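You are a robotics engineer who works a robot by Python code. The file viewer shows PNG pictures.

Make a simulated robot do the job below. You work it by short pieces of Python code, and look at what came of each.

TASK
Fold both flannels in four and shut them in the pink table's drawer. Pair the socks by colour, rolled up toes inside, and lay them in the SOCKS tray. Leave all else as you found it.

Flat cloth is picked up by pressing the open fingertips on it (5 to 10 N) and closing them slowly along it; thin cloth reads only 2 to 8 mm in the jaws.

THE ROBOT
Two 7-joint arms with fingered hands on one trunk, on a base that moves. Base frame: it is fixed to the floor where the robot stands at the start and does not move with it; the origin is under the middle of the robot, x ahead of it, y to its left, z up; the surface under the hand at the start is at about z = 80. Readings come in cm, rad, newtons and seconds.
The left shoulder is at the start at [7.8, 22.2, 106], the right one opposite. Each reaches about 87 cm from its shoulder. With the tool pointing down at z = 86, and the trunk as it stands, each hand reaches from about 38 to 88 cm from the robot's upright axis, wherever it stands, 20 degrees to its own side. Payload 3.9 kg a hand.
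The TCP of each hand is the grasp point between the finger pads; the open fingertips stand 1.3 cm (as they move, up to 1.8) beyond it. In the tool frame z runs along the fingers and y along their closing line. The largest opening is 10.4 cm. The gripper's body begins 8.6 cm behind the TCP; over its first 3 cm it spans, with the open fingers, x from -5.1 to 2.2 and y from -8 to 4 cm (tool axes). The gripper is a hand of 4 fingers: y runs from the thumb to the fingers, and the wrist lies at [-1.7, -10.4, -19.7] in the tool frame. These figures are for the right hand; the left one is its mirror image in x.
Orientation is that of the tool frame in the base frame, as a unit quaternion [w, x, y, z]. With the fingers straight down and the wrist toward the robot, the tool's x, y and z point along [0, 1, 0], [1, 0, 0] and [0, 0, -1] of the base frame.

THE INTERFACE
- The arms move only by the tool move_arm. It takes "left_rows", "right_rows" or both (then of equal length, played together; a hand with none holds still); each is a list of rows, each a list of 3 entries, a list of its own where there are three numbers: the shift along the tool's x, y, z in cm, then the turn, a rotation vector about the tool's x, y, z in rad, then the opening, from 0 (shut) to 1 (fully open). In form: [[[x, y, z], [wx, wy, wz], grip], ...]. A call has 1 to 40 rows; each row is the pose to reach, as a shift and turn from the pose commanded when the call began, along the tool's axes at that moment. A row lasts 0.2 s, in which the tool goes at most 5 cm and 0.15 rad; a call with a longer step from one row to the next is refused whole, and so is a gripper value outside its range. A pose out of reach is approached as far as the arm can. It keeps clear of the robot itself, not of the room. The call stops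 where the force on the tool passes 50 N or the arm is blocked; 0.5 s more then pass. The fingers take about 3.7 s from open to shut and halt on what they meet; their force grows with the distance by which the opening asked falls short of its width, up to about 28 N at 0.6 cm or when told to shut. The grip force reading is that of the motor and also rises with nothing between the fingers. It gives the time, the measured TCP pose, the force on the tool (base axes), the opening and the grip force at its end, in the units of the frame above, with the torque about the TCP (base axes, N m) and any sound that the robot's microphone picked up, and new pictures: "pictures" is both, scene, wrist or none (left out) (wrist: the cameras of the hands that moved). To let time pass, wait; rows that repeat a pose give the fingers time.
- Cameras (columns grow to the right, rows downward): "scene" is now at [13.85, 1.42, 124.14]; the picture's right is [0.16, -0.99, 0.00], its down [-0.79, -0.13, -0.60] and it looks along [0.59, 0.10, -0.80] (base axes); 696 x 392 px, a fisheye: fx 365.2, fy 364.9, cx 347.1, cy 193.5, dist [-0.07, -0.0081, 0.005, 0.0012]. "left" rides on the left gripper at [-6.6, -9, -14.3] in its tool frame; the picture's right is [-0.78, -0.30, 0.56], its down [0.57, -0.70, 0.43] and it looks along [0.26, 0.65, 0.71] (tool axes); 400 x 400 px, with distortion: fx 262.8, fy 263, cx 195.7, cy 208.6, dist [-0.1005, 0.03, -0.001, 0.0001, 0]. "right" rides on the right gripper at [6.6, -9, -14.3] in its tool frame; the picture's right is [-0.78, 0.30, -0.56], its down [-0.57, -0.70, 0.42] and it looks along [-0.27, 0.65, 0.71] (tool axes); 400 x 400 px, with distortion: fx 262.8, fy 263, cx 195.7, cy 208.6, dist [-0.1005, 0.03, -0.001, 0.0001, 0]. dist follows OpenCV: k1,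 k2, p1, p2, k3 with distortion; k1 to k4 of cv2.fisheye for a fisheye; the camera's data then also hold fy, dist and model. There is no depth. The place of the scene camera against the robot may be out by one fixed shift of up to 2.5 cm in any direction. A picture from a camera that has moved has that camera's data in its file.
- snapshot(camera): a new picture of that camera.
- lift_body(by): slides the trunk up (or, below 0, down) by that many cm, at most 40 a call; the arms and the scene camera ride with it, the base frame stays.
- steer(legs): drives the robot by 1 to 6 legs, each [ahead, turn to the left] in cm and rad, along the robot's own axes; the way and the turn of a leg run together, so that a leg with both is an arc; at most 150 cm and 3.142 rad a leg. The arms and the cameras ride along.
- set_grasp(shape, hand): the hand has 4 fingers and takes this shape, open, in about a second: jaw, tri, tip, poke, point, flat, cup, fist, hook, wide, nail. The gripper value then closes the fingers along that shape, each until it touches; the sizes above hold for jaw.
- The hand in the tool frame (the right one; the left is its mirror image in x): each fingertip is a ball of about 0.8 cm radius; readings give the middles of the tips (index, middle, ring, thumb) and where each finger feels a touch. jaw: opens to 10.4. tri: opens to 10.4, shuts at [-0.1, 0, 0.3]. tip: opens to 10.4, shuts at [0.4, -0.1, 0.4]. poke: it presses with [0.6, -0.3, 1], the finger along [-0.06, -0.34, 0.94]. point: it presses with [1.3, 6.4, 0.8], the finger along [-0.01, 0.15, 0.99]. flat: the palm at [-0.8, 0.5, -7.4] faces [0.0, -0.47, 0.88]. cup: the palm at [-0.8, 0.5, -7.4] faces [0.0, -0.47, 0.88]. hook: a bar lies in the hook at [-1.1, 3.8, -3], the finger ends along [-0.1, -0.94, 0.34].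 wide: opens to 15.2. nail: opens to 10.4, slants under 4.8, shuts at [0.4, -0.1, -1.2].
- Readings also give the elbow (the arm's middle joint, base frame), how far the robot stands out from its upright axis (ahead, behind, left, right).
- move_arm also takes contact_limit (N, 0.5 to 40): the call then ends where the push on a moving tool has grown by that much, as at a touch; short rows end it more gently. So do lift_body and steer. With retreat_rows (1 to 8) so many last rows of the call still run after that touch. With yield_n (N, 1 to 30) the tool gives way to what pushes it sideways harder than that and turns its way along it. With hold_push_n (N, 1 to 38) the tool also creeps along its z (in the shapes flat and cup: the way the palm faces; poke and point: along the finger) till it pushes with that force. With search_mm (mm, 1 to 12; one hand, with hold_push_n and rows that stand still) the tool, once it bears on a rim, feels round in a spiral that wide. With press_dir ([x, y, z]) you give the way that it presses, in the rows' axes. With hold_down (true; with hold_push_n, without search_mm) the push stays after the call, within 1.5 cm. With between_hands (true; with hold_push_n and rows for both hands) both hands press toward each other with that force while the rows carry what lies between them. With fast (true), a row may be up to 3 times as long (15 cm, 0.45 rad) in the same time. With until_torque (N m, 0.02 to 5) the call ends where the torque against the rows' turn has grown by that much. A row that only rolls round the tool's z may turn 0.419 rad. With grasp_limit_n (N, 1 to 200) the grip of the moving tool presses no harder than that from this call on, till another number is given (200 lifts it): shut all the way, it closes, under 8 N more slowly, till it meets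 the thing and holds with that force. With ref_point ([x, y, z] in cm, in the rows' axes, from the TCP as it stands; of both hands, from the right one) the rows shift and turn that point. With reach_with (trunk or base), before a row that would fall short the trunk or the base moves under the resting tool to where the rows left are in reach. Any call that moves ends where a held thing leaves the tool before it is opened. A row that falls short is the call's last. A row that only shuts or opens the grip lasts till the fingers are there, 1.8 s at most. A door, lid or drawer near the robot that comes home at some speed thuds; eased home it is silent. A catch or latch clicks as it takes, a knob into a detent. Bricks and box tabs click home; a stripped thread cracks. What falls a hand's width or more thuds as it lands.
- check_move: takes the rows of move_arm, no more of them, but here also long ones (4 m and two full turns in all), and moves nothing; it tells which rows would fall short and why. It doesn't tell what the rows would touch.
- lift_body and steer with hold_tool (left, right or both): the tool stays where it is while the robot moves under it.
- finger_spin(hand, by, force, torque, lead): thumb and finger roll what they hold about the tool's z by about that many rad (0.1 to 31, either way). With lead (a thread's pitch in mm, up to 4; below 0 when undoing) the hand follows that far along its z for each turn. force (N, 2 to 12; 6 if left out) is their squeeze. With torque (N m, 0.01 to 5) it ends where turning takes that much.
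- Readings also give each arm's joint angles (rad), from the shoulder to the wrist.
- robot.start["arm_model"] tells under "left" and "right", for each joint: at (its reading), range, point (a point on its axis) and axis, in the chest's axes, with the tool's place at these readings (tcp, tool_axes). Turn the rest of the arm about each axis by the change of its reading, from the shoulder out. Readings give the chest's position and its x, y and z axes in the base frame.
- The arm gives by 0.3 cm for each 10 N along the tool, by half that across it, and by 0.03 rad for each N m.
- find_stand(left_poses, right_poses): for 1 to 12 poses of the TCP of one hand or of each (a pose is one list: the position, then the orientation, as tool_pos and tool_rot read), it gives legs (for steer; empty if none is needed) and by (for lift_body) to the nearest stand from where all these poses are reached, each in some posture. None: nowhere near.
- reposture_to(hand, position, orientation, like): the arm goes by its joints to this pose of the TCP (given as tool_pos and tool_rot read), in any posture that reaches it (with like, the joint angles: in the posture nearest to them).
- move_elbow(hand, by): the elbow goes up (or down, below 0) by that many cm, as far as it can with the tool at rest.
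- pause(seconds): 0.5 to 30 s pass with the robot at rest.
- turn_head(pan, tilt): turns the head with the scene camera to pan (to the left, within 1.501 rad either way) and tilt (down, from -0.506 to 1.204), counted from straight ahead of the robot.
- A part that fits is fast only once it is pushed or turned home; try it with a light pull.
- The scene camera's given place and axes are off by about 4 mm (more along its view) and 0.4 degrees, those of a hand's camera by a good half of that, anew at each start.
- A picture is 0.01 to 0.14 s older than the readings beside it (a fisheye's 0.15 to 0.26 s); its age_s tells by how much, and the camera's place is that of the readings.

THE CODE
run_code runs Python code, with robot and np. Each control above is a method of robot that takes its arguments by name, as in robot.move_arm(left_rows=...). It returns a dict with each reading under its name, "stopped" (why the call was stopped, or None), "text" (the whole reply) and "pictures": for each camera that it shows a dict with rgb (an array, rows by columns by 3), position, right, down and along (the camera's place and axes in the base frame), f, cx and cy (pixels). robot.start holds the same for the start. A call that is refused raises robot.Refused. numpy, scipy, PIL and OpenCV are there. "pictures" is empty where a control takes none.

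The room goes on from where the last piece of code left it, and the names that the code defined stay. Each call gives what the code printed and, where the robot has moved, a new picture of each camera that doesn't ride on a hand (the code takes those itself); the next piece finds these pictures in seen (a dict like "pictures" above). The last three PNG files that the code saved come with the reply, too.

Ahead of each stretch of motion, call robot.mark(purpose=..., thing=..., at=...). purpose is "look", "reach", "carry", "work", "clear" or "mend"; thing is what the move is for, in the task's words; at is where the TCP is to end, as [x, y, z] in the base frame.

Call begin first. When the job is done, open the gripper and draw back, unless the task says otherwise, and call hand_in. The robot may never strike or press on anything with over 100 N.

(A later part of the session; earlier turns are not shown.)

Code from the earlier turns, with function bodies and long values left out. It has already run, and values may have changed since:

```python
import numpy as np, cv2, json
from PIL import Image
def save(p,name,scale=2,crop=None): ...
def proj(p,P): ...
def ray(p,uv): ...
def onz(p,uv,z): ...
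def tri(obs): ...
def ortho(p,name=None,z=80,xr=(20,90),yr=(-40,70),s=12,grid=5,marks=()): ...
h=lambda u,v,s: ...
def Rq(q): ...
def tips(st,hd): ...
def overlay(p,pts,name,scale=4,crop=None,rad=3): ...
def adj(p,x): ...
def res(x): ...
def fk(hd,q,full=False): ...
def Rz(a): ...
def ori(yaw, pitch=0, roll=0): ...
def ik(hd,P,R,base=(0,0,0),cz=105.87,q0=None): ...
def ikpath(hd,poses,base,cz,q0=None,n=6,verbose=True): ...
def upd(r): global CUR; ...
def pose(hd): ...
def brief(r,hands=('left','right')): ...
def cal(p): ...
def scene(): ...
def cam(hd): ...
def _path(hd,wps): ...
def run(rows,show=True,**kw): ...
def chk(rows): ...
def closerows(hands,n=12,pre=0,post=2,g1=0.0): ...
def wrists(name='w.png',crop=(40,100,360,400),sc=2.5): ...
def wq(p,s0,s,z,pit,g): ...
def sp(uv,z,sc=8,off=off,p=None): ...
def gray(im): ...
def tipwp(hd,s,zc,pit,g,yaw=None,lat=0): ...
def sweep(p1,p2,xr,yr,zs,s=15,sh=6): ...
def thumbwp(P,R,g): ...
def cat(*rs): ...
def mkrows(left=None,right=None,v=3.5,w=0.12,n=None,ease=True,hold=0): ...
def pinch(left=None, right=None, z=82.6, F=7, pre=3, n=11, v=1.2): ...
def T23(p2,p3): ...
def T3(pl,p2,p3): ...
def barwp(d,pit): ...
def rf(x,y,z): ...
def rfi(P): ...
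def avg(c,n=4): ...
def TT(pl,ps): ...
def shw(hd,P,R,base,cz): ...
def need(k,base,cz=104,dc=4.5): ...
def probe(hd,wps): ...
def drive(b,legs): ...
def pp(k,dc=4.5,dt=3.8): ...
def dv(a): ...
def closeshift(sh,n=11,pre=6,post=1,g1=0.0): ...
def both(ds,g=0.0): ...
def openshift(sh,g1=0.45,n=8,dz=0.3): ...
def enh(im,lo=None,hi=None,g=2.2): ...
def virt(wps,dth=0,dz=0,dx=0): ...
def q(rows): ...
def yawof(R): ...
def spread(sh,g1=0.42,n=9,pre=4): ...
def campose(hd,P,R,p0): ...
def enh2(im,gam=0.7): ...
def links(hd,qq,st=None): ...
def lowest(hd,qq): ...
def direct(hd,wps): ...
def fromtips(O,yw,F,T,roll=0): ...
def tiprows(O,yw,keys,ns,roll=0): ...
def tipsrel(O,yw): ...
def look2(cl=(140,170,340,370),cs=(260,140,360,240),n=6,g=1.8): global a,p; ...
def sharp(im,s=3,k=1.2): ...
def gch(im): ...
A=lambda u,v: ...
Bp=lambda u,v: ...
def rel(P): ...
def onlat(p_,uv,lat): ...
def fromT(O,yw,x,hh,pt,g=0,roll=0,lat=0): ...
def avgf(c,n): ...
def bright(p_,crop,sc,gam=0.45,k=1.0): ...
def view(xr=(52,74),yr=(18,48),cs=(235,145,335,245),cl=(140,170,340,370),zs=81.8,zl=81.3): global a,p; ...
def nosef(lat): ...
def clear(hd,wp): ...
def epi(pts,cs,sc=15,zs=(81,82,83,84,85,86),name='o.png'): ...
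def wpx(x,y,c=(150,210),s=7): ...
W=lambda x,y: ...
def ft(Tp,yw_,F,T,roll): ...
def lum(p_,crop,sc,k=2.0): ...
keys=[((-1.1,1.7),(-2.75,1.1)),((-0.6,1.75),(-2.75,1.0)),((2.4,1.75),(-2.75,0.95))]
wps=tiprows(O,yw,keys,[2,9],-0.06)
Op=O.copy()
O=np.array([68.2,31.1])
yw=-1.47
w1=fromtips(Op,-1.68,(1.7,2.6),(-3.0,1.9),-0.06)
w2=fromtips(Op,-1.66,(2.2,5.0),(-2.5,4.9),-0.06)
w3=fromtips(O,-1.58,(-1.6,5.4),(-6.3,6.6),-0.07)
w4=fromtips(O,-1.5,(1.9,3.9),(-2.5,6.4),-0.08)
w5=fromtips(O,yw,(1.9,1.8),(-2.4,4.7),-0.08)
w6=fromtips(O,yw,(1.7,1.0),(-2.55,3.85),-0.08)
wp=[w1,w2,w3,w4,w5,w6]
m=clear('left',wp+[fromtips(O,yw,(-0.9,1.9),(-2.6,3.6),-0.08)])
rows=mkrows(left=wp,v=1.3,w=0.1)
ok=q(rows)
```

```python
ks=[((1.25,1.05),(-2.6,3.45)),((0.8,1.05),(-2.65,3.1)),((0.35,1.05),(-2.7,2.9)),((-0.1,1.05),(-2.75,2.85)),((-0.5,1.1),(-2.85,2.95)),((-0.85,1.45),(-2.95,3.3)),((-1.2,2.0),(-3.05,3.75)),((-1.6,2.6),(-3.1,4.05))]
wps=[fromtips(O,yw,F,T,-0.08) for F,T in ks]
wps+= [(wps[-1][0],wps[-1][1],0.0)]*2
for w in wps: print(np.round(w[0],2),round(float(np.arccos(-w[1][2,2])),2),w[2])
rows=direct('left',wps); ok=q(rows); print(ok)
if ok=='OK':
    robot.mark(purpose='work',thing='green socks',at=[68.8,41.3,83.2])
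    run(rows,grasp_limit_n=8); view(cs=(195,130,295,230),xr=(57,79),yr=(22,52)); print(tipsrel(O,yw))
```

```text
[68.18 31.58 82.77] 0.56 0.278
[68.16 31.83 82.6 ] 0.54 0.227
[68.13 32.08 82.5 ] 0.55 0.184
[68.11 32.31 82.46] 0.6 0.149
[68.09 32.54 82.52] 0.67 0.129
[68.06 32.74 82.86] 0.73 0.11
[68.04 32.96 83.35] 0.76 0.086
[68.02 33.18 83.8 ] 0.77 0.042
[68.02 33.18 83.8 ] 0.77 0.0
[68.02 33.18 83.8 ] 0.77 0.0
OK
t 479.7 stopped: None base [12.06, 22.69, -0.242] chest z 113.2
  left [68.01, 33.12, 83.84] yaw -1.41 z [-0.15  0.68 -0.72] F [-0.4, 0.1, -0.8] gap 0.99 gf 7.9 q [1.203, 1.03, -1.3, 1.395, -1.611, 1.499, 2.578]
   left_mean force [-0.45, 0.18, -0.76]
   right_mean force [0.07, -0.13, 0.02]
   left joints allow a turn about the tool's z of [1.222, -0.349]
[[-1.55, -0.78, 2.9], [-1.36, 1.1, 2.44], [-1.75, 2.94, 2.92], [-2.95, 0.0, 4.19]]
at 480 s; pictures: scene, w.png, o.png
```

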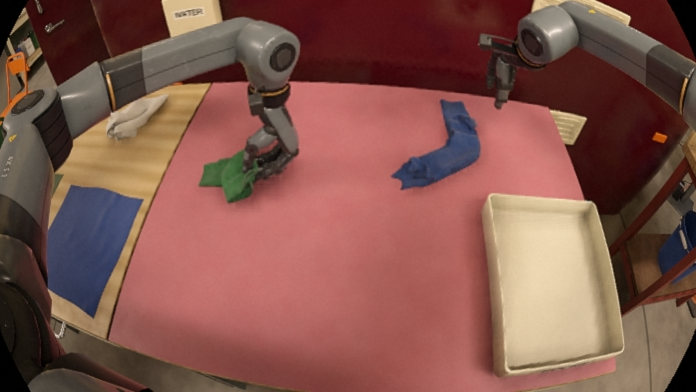

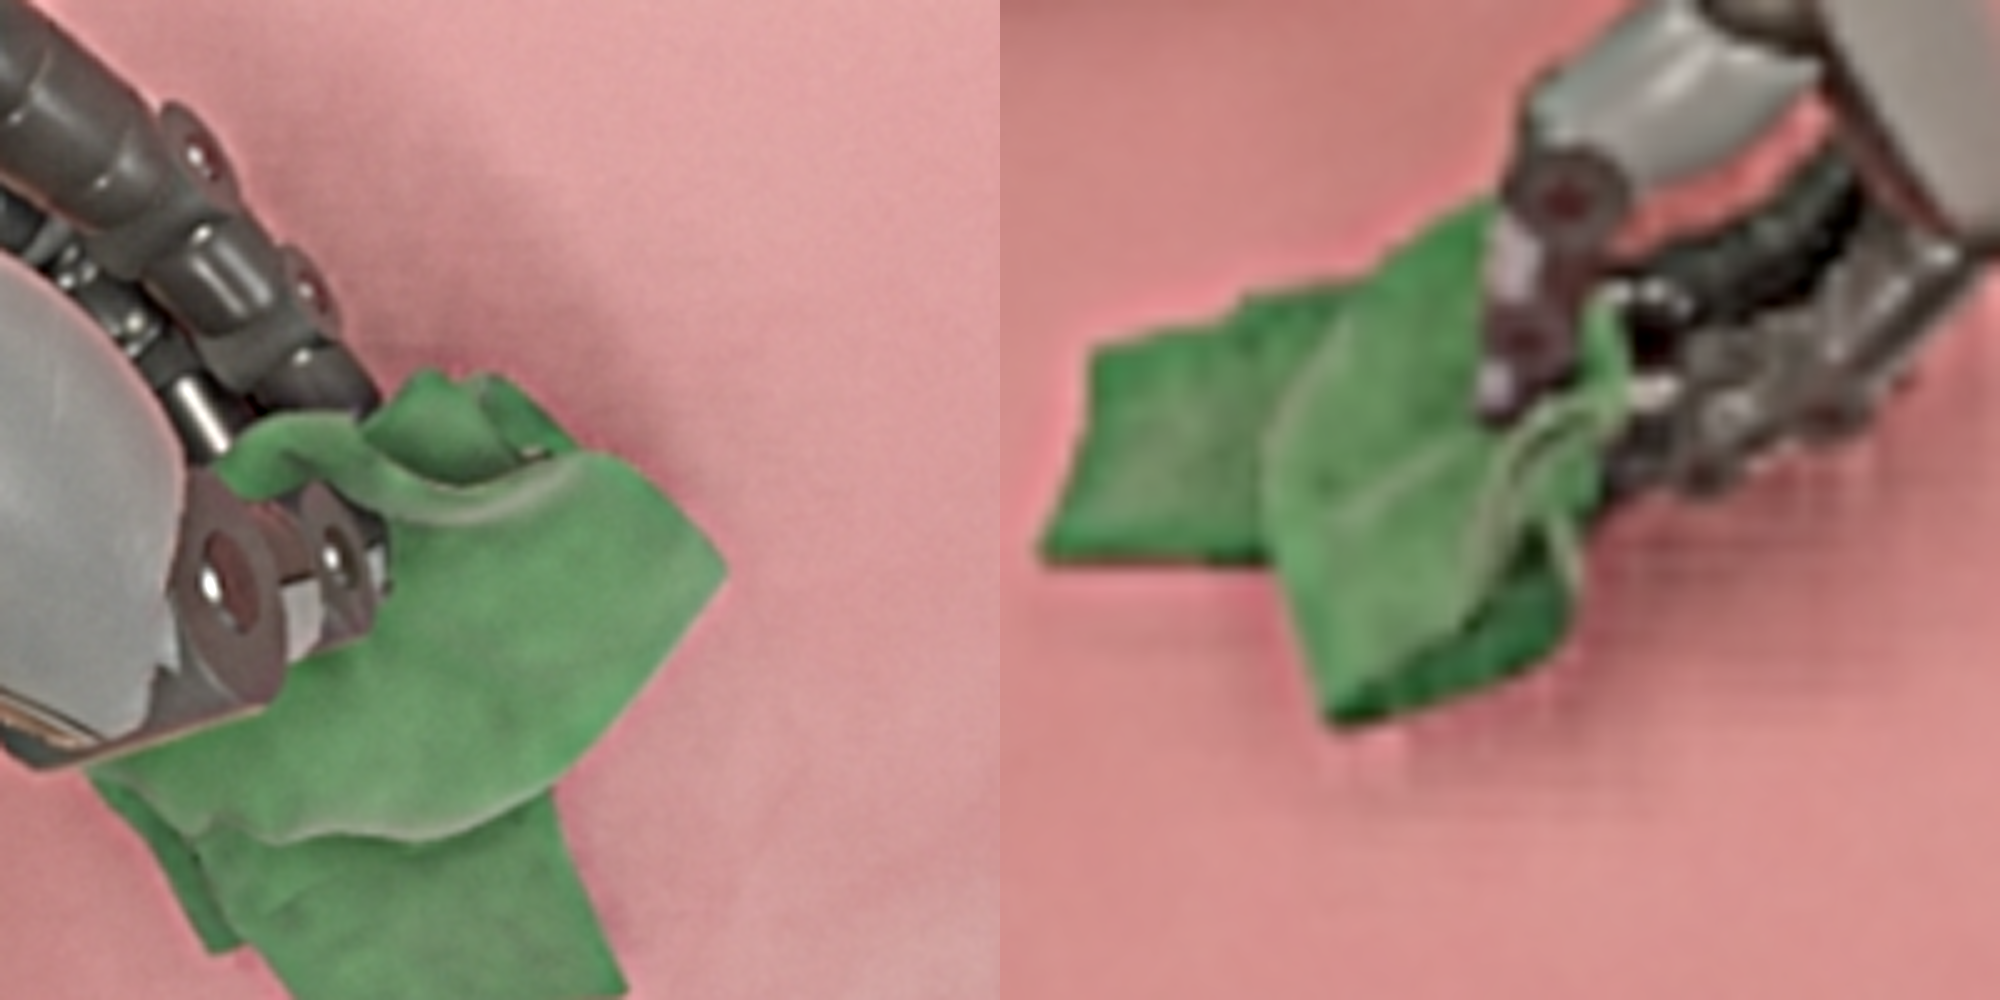

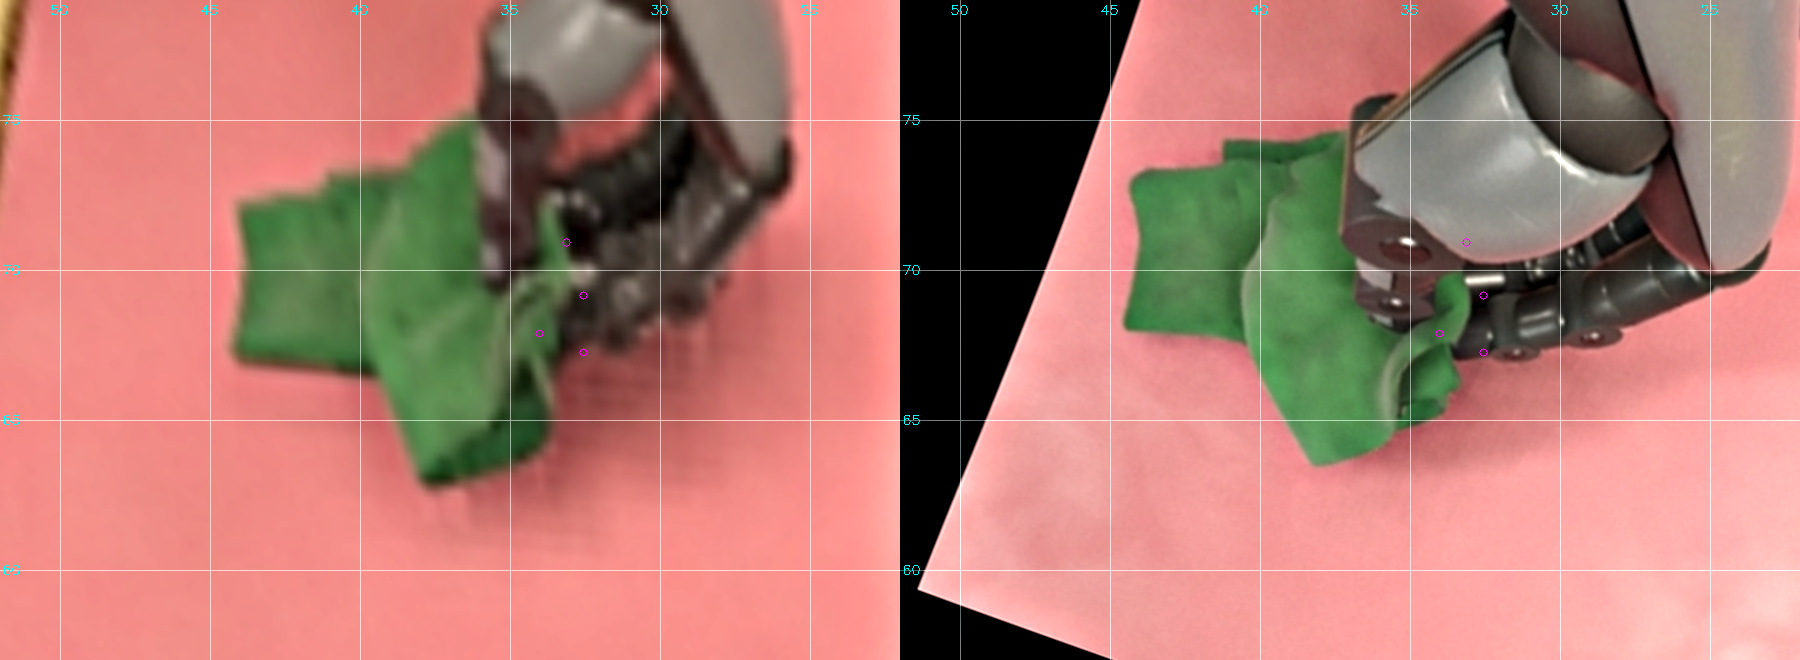

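```python
wp=[((68.2,34.4,86.1),ori(-1.5,-0.38,-0.08),0.0),((68.6,36.3,87.4),ori(-1.58,0.2,-0.07),0.0),((69.1,37.8,87.7),ori(-1.68,0.78,-0.05),0.0)]
m=clear('left',wp)
rows=mkrows(left=wp,v=1.0,w=0.11); ok=q(rows); print(len(rows['left_rows']),ok)
if ok=='OK' and m>2:
    run(rows); view(cs=(175,120,275,220),xr=(57,79),yr=(22,52))
```

```text
[68.2 34.4 86.1] [ 1.02  1.28 -1.13  1.53 -1.35  1.26  2.33] 0.0 0.0 margin 0.68 low 22.4 elbow z 112.6
[68.6 36.3 87.4] [ 0.61  1.4  -0.87  1.5  -0.74  1.1   1.67] 0.0 0.0 margin 0.91 low 14.8 elbow z 110.0
[69.1 37.8 87.7] [ 0.42  1.17 -0.74  1.18 -0.32  1.43  1.21] 0.0 0.0 margin 0.57 low 3.8 elbow z 102.7
17 OK
t 483.9 stopped: None base [12.06, 22.69, -0.242] chest z 113.2
  left [69.15, 37.8, 87.78] yaw -1.72 z [-0.13 -0.69 -0.71] F [-0.7, 0.1, -0.3] gap 0.87 gf 8.0 q [0.417, 1.168, -0.73, 1.187, -0.333, 1.431, 1.218]
   left joints allow a turn about the tool's z of [4.363, -1.571]
at 484 s; pictures: scene, w.png, o.png
```

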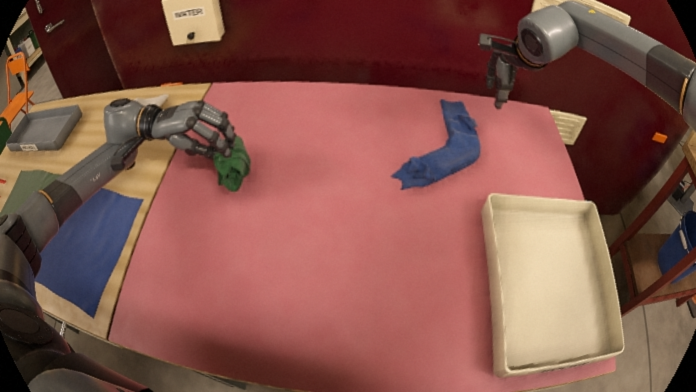

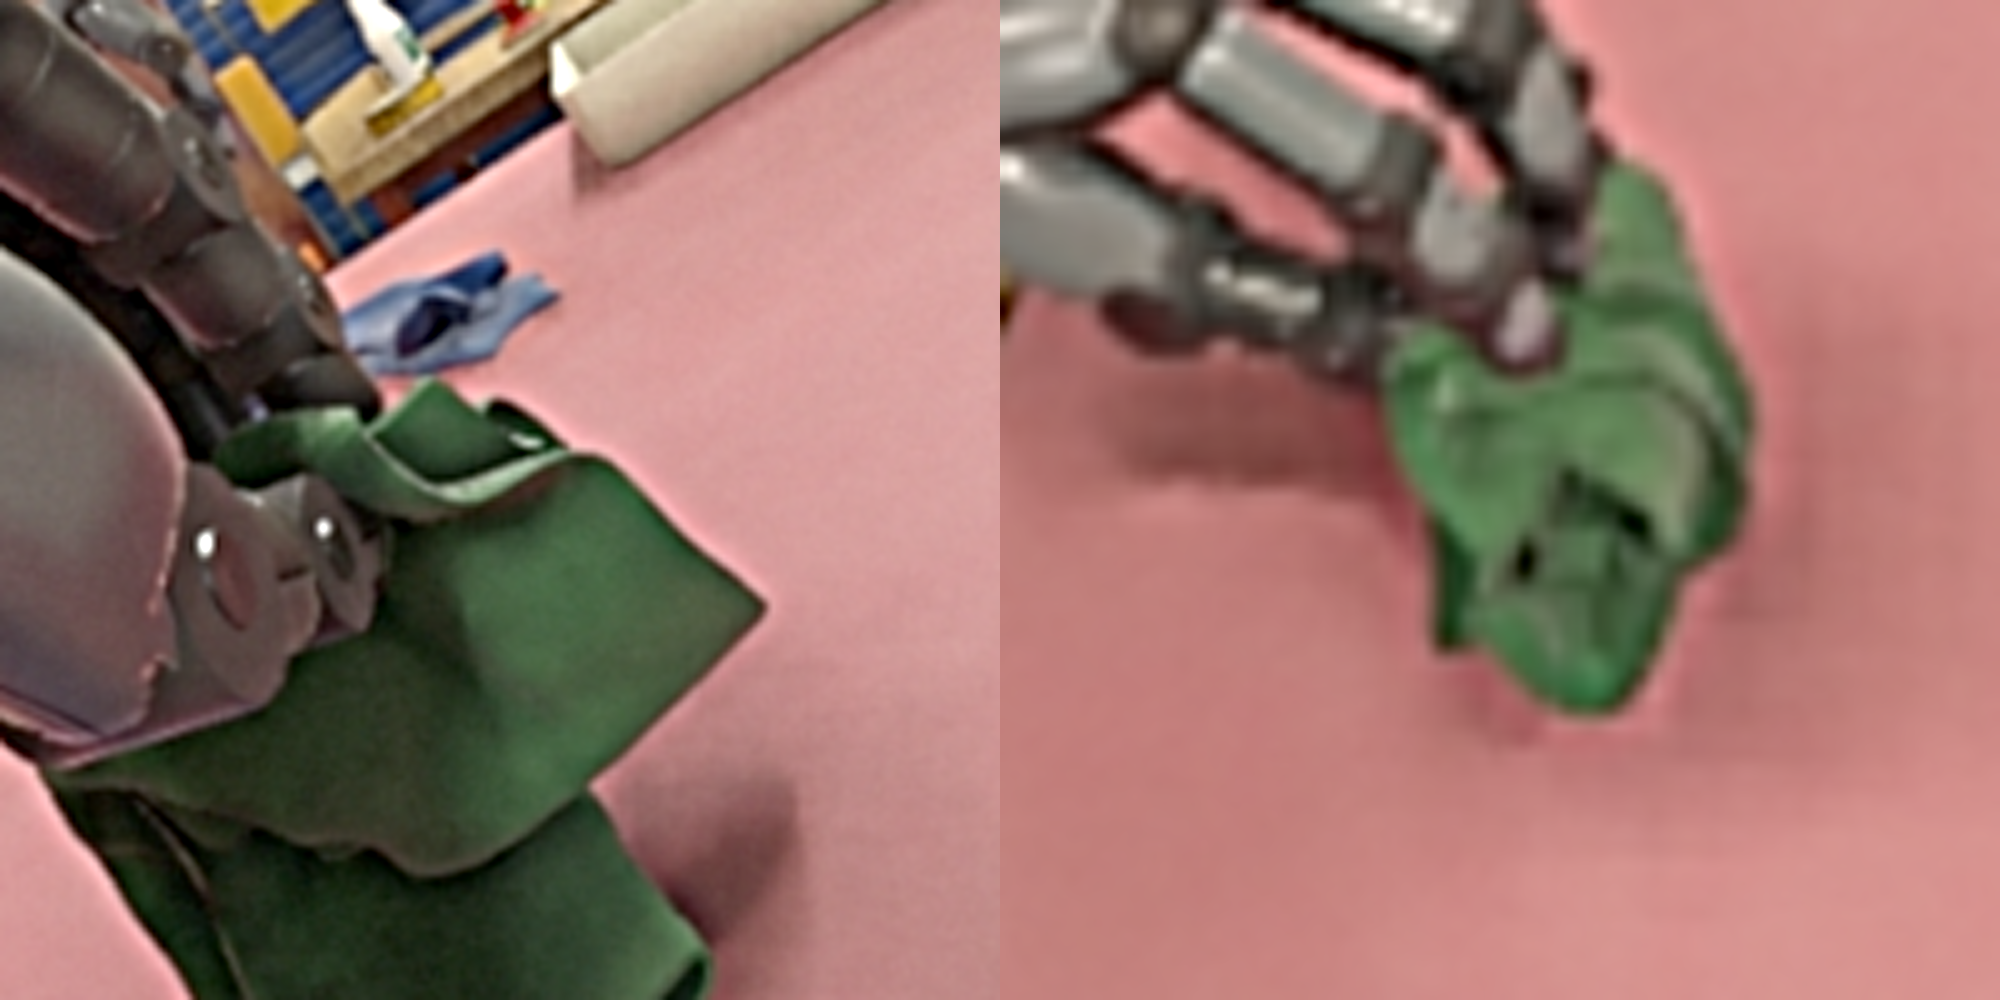

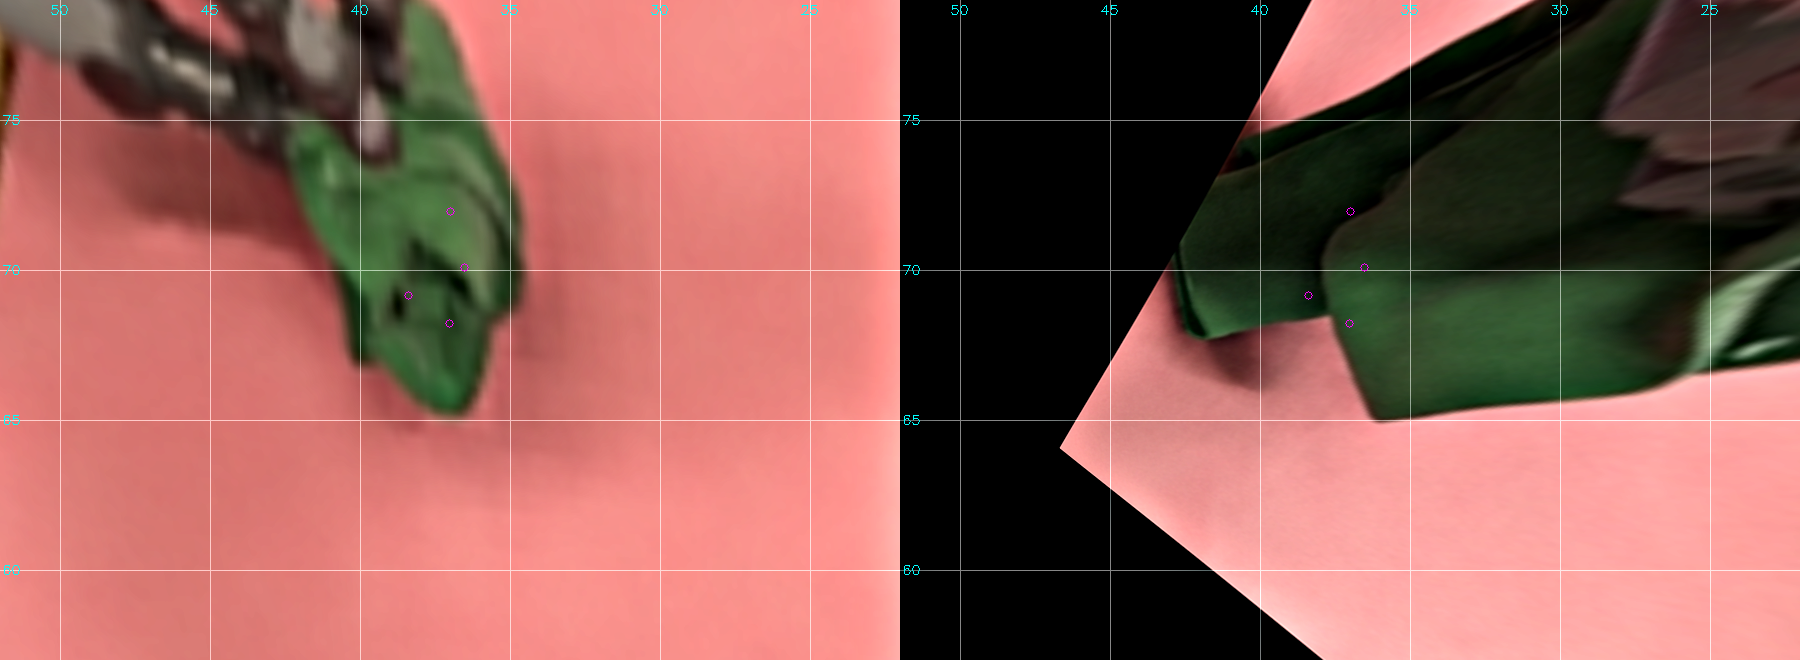

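```python
wp=[((69.25,37.0,86.6),ori(-1.68,0.76,-0.05),0.0),((69.3,37.7,85.7),ori(-1.69,0.72,-0.05),0.0),((69.3,39.6,85.0),ori(-1.71,0.68,-0.04),0.0),((69.3,41.3,83.9),ori(-1.73,0.63,-0.04),0.0),((69.3,41.8,83.15),ori(-1.74,0.58,-0.04),0.0)]
m=clear('left',wp)
rows=mkrows(left=wp,v=0.8,w=0.07); ok=q(rows); print(len(rows['left_rows']),ok)
if ok=='OK' and m>2:
    run(rows); view(cs=(170,125,270,225),xr=(57,79),yr=(24,54))
```

```text
[69.2 37.  86.6] [ 0.43  1.14 -0.75  1.17 -0.35  1.41  1.21] 0.0 0.0 margin 0.59 low 3.1 elbow z 102.2
[69.3 37.7 85.7] [ 0.45  1.15 -0.77  1.14 -0.38  1.43  1.21] 0.0 0.0 margin 0.58 low 3.1 elbow z 102.4
[69.3 39.6 85. ] [ 0.46  1.16 -0.78  1.1  -0.4   1.46  1.19] 0.0 0.0 margin 0.54 low 3.3 elbow z 102.9
[69.3 41.3 83.9] [ 0.48  1.17 -0.81  1.05 -0.44  1.5   1.17] 0.0 0.0 margin 0.51 low 3.3 elbow z 103.1
[69.3 41.8 83.2] [ 0.49  1.18 -0.83  1.05 -0.47  1.49  1.16] 0.0 0.0 margin 0.51 low 3.6 elbow z 103.5
14 OK
t 487.4 stopped: None base [12.06, 22.69, -0.242] chest z 113.2
  left [69.21, 41.78, 83.1] yaw -1.76 z [-0.14 -0.54 -0.83] F [-0.8, 0.1, 0.6] gap 0.87 gf 8.1 q [0.476, 1.178, -0.82, 1.056, -0.466, 1.491, 1.164]
   left joints allow a turn about the tool's z of [4.363, -1.571]
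at 487 s; pictures: scene, w.png, o.png
```

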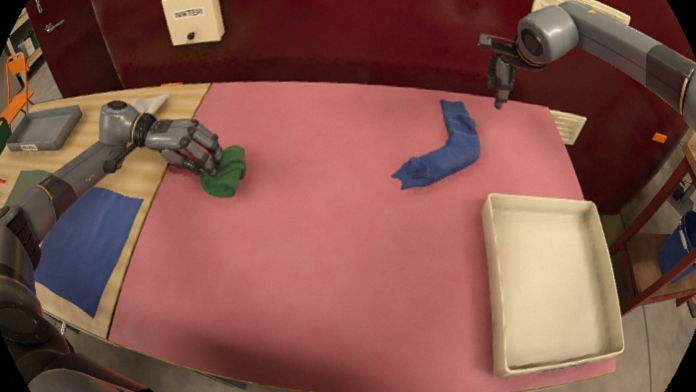

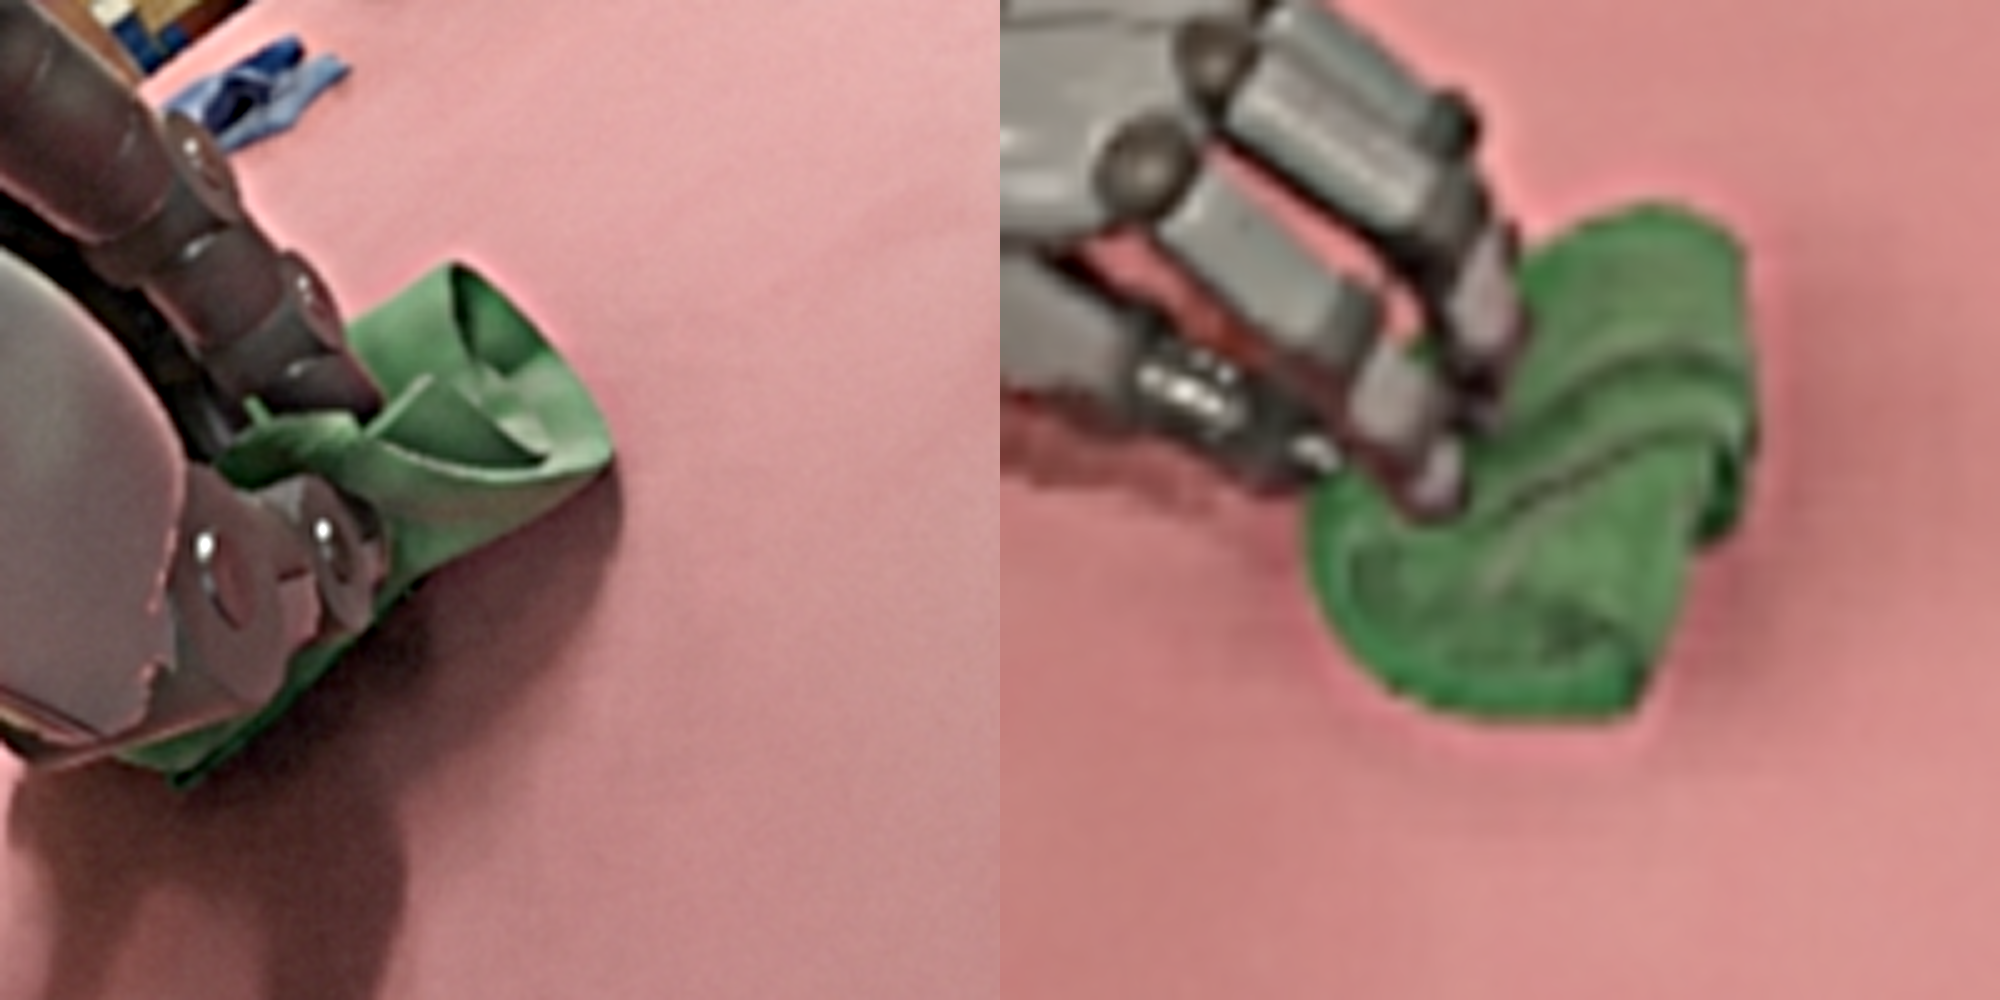

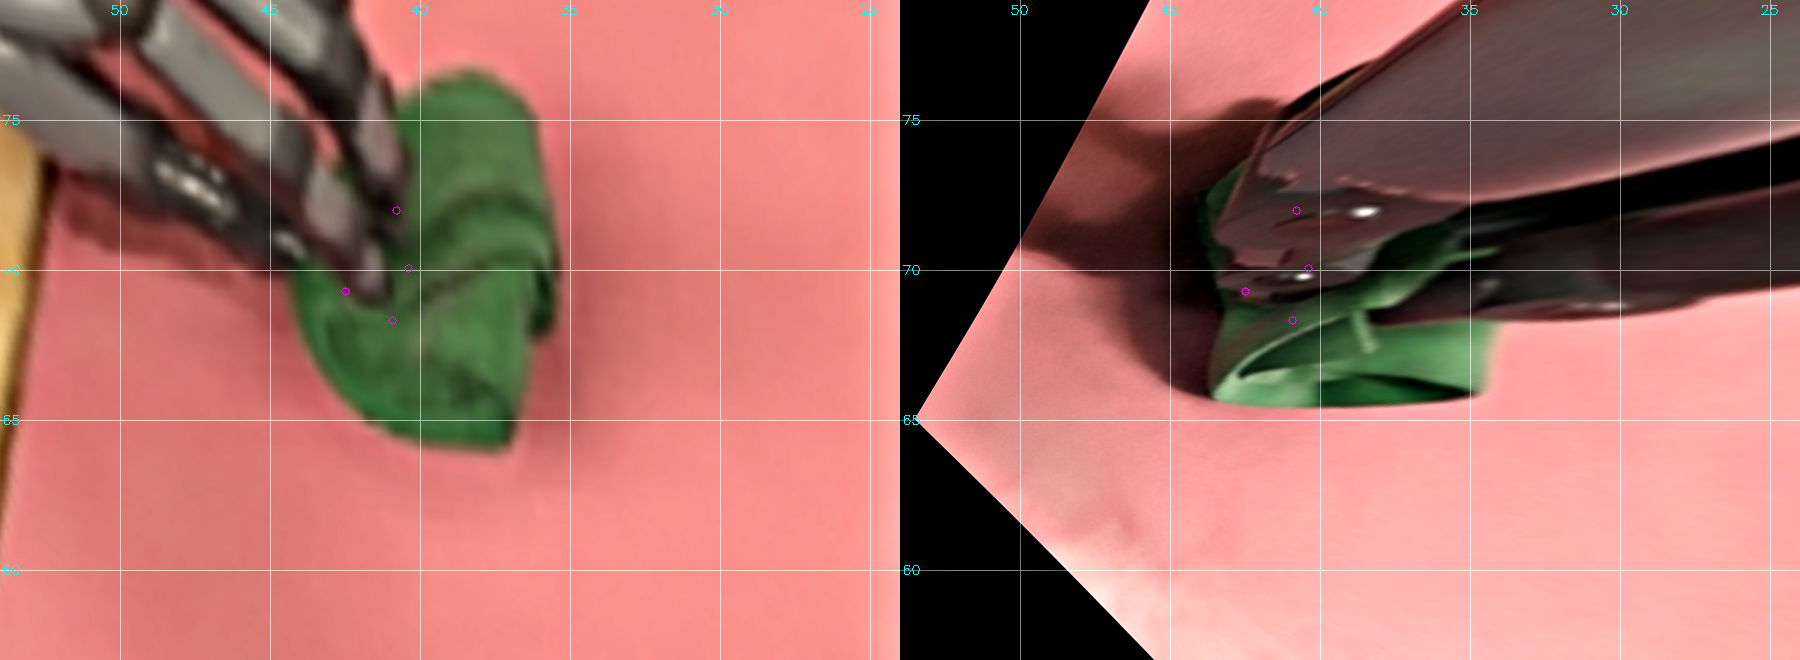

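```python
O=np.array([69.22,41.8]); yw=-1.74
print(tipsrel(O,yw))
keys=[((0.95,3.0),(-0.6,1.95)),((0.95,3.15),(-2.3,1.85)),((0.8,3.2),(-4.0,1.9)),((1.2,4.2),(-4.5,2.6)),((3.0,5.3),(-4.3,3.7))]
wps=tiprows(O,yw,keys,[4,4,3,3],-0.04)
rows=direct('left',wps); ok=q(rows); print(ok)
if ok=='OK':
    robot.mark(purpose='reach',thing='green socks',at=[69.5,39.8,82])
    run(rows); view(cs=(170,125,270,225),xr=(57,79),yr=(24,54)); print(tipsrel(O,yw))
```

```text
[[1.01, -0.72, 3.13], [1.25, 1.08, 3.28], [0.52, 2.9, 3.06], [-0.71, -0.03, 2.27]]
OK
t 490.6 stopped: None base [12.06, 22.69, -0.242] chest z 113.2
  left [69.4, 42.49, 85.08] yaw -1.74 z [-0.07 -0.2  -0.98] F [-0.7, -0.2, 0.0] gap 5.55 gf 0.0 q [0.578, 1.367, -0.871, 1.297, -0.719, 1.311, 1.4]
   left joints allow a turn about the tool's z of [4.712, -1.222]
[[2.86, -0.99, 5.32], [2.95, 1.17, 5.25], [2.97, 3.43, 5.48], [-4.2, 0.03, 3.85]]
at 491 s; pictures: scene, w.png, o.png
```

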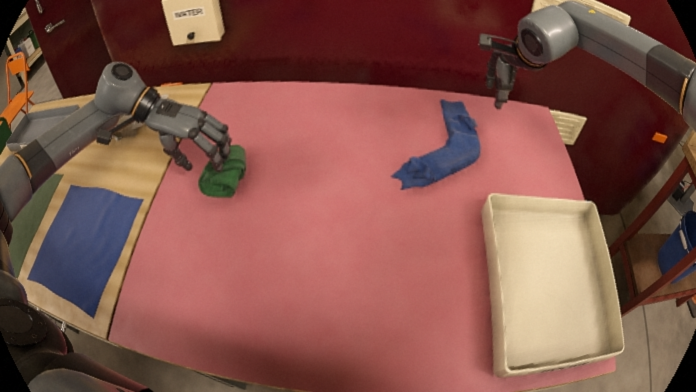

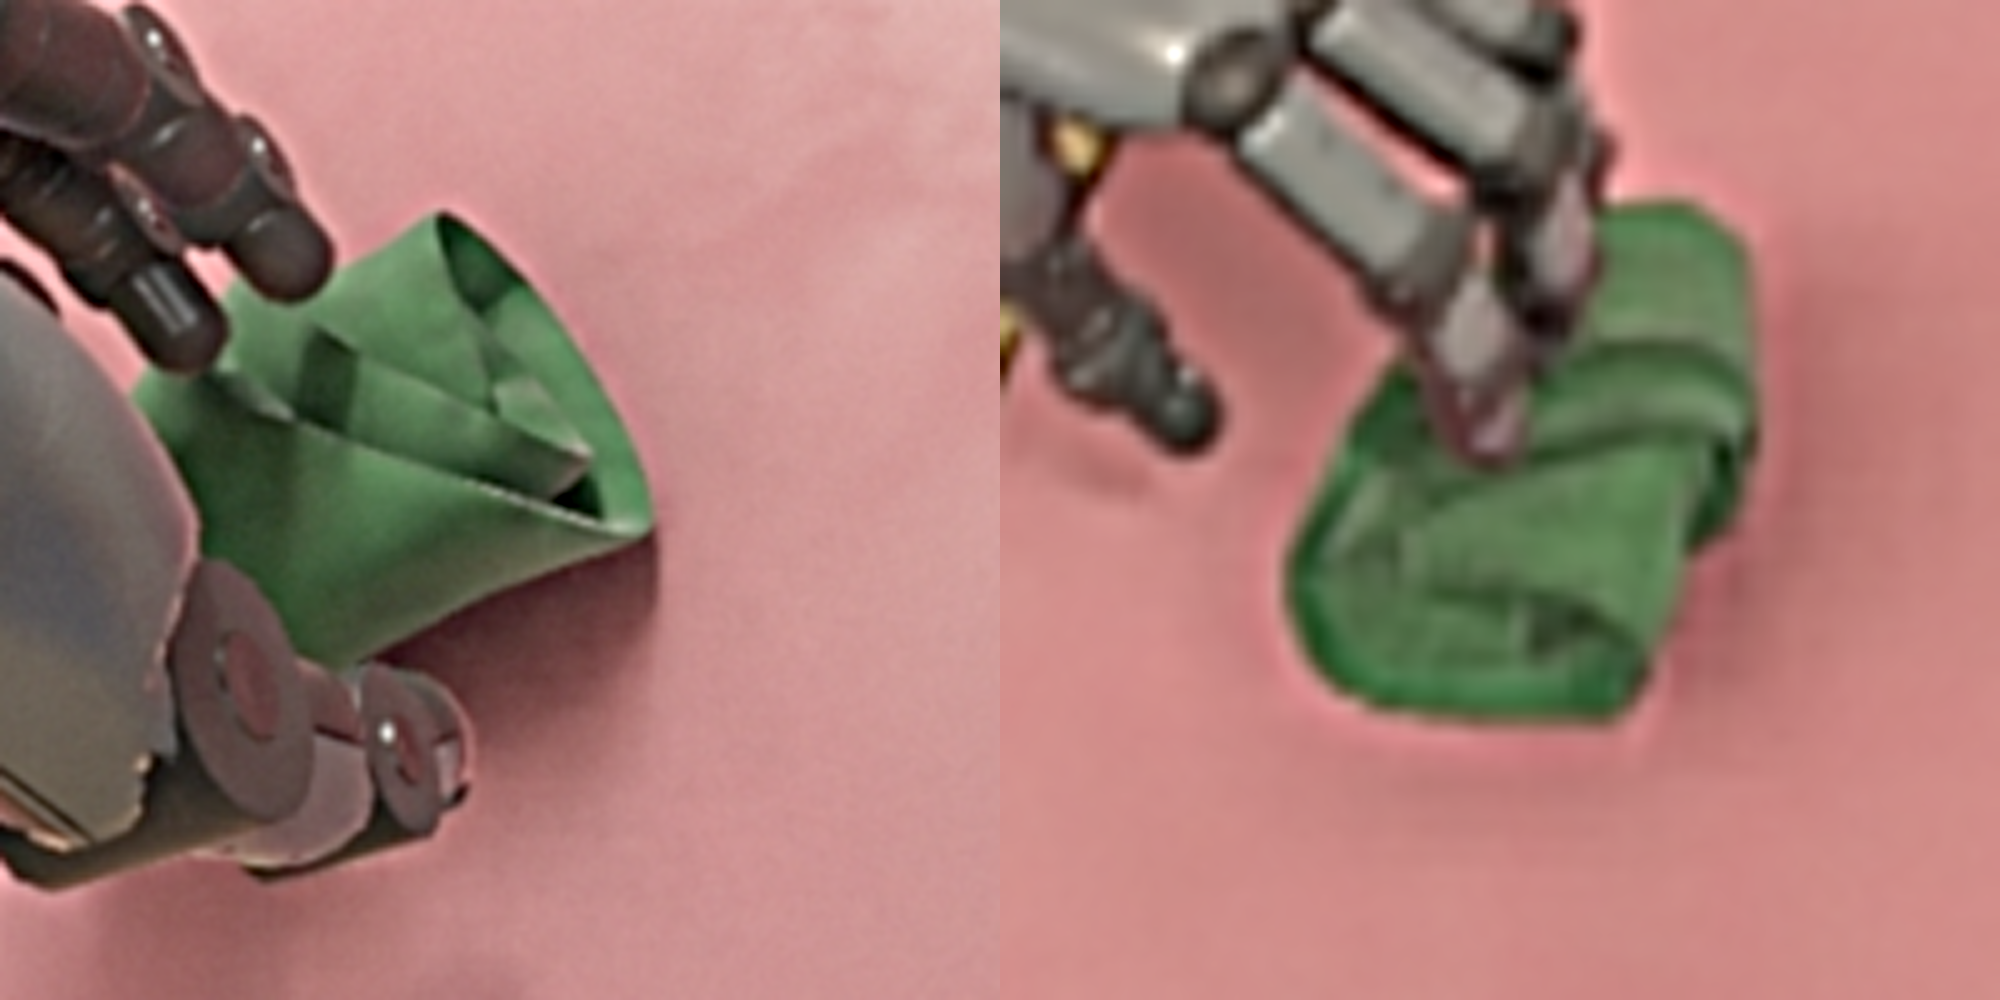

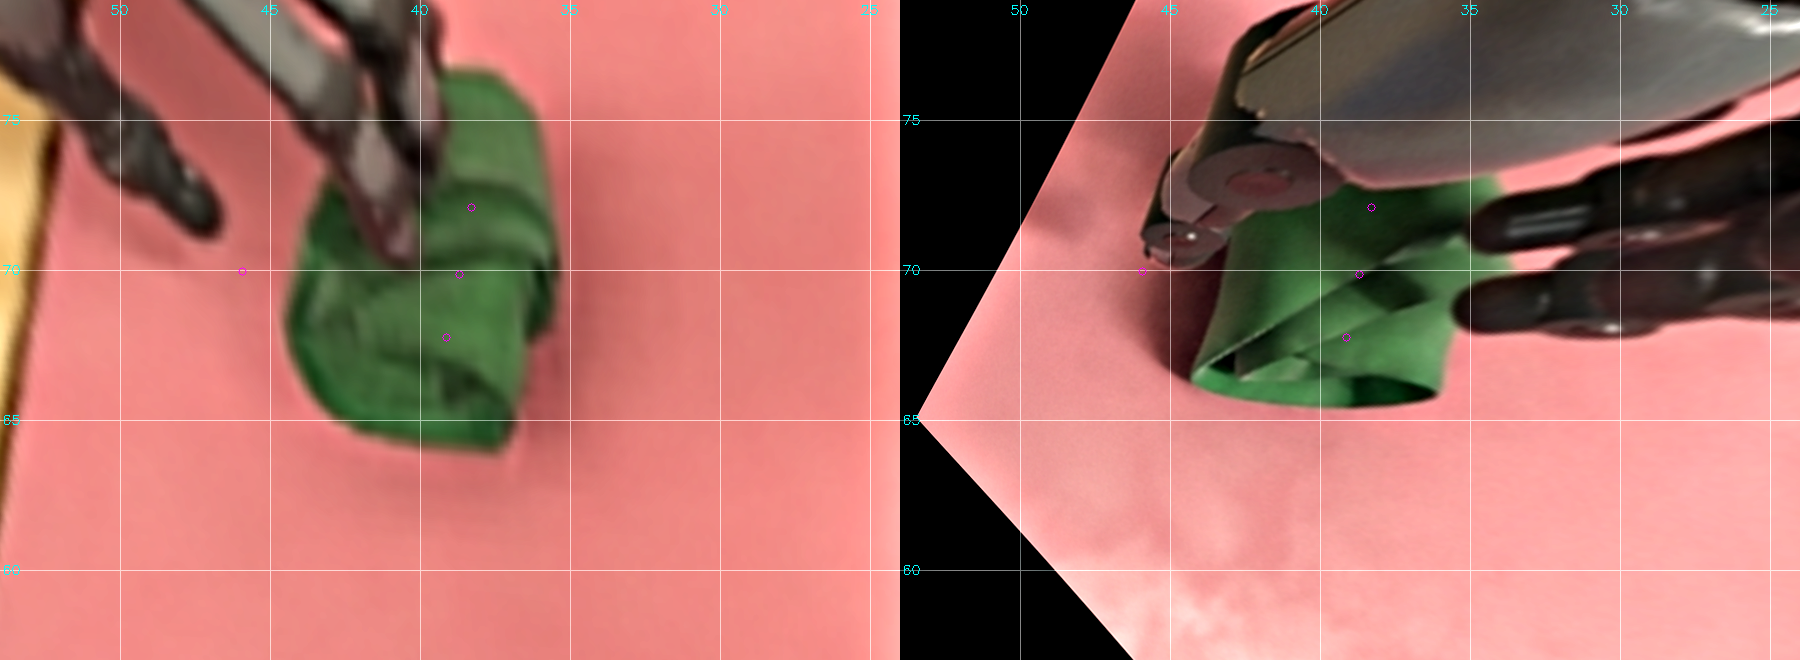

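```python
p=avgf('scene',24); b=avgf('right',12)
Image.fromarray(np.hstack([bright(p,(380,90,490,200),9,0.5,1.3),cv2.resize(bright(b,(0,0,400,400),3,0.55,1.0),(990,990))])).save('w.png')
i1=ortho(p,None,z=81.0,xr=(58,94),yr=(-18,16),s=26); i2=ortho(b,None,z=81.0,xr=(58,94),yr=(-18,16),s=26)
Image.fromarray(enh(np.hstack([i1,i2]),g=1.8)).save('o.png')
Image.fromarray(enh(ortho(p,None,z=85.7,xr=(18,66),yr=(-34,8),s=20),g=1.2)).save('t.png')
```

```text
at 491 s; pictures: w.png, o.png, t.png
```

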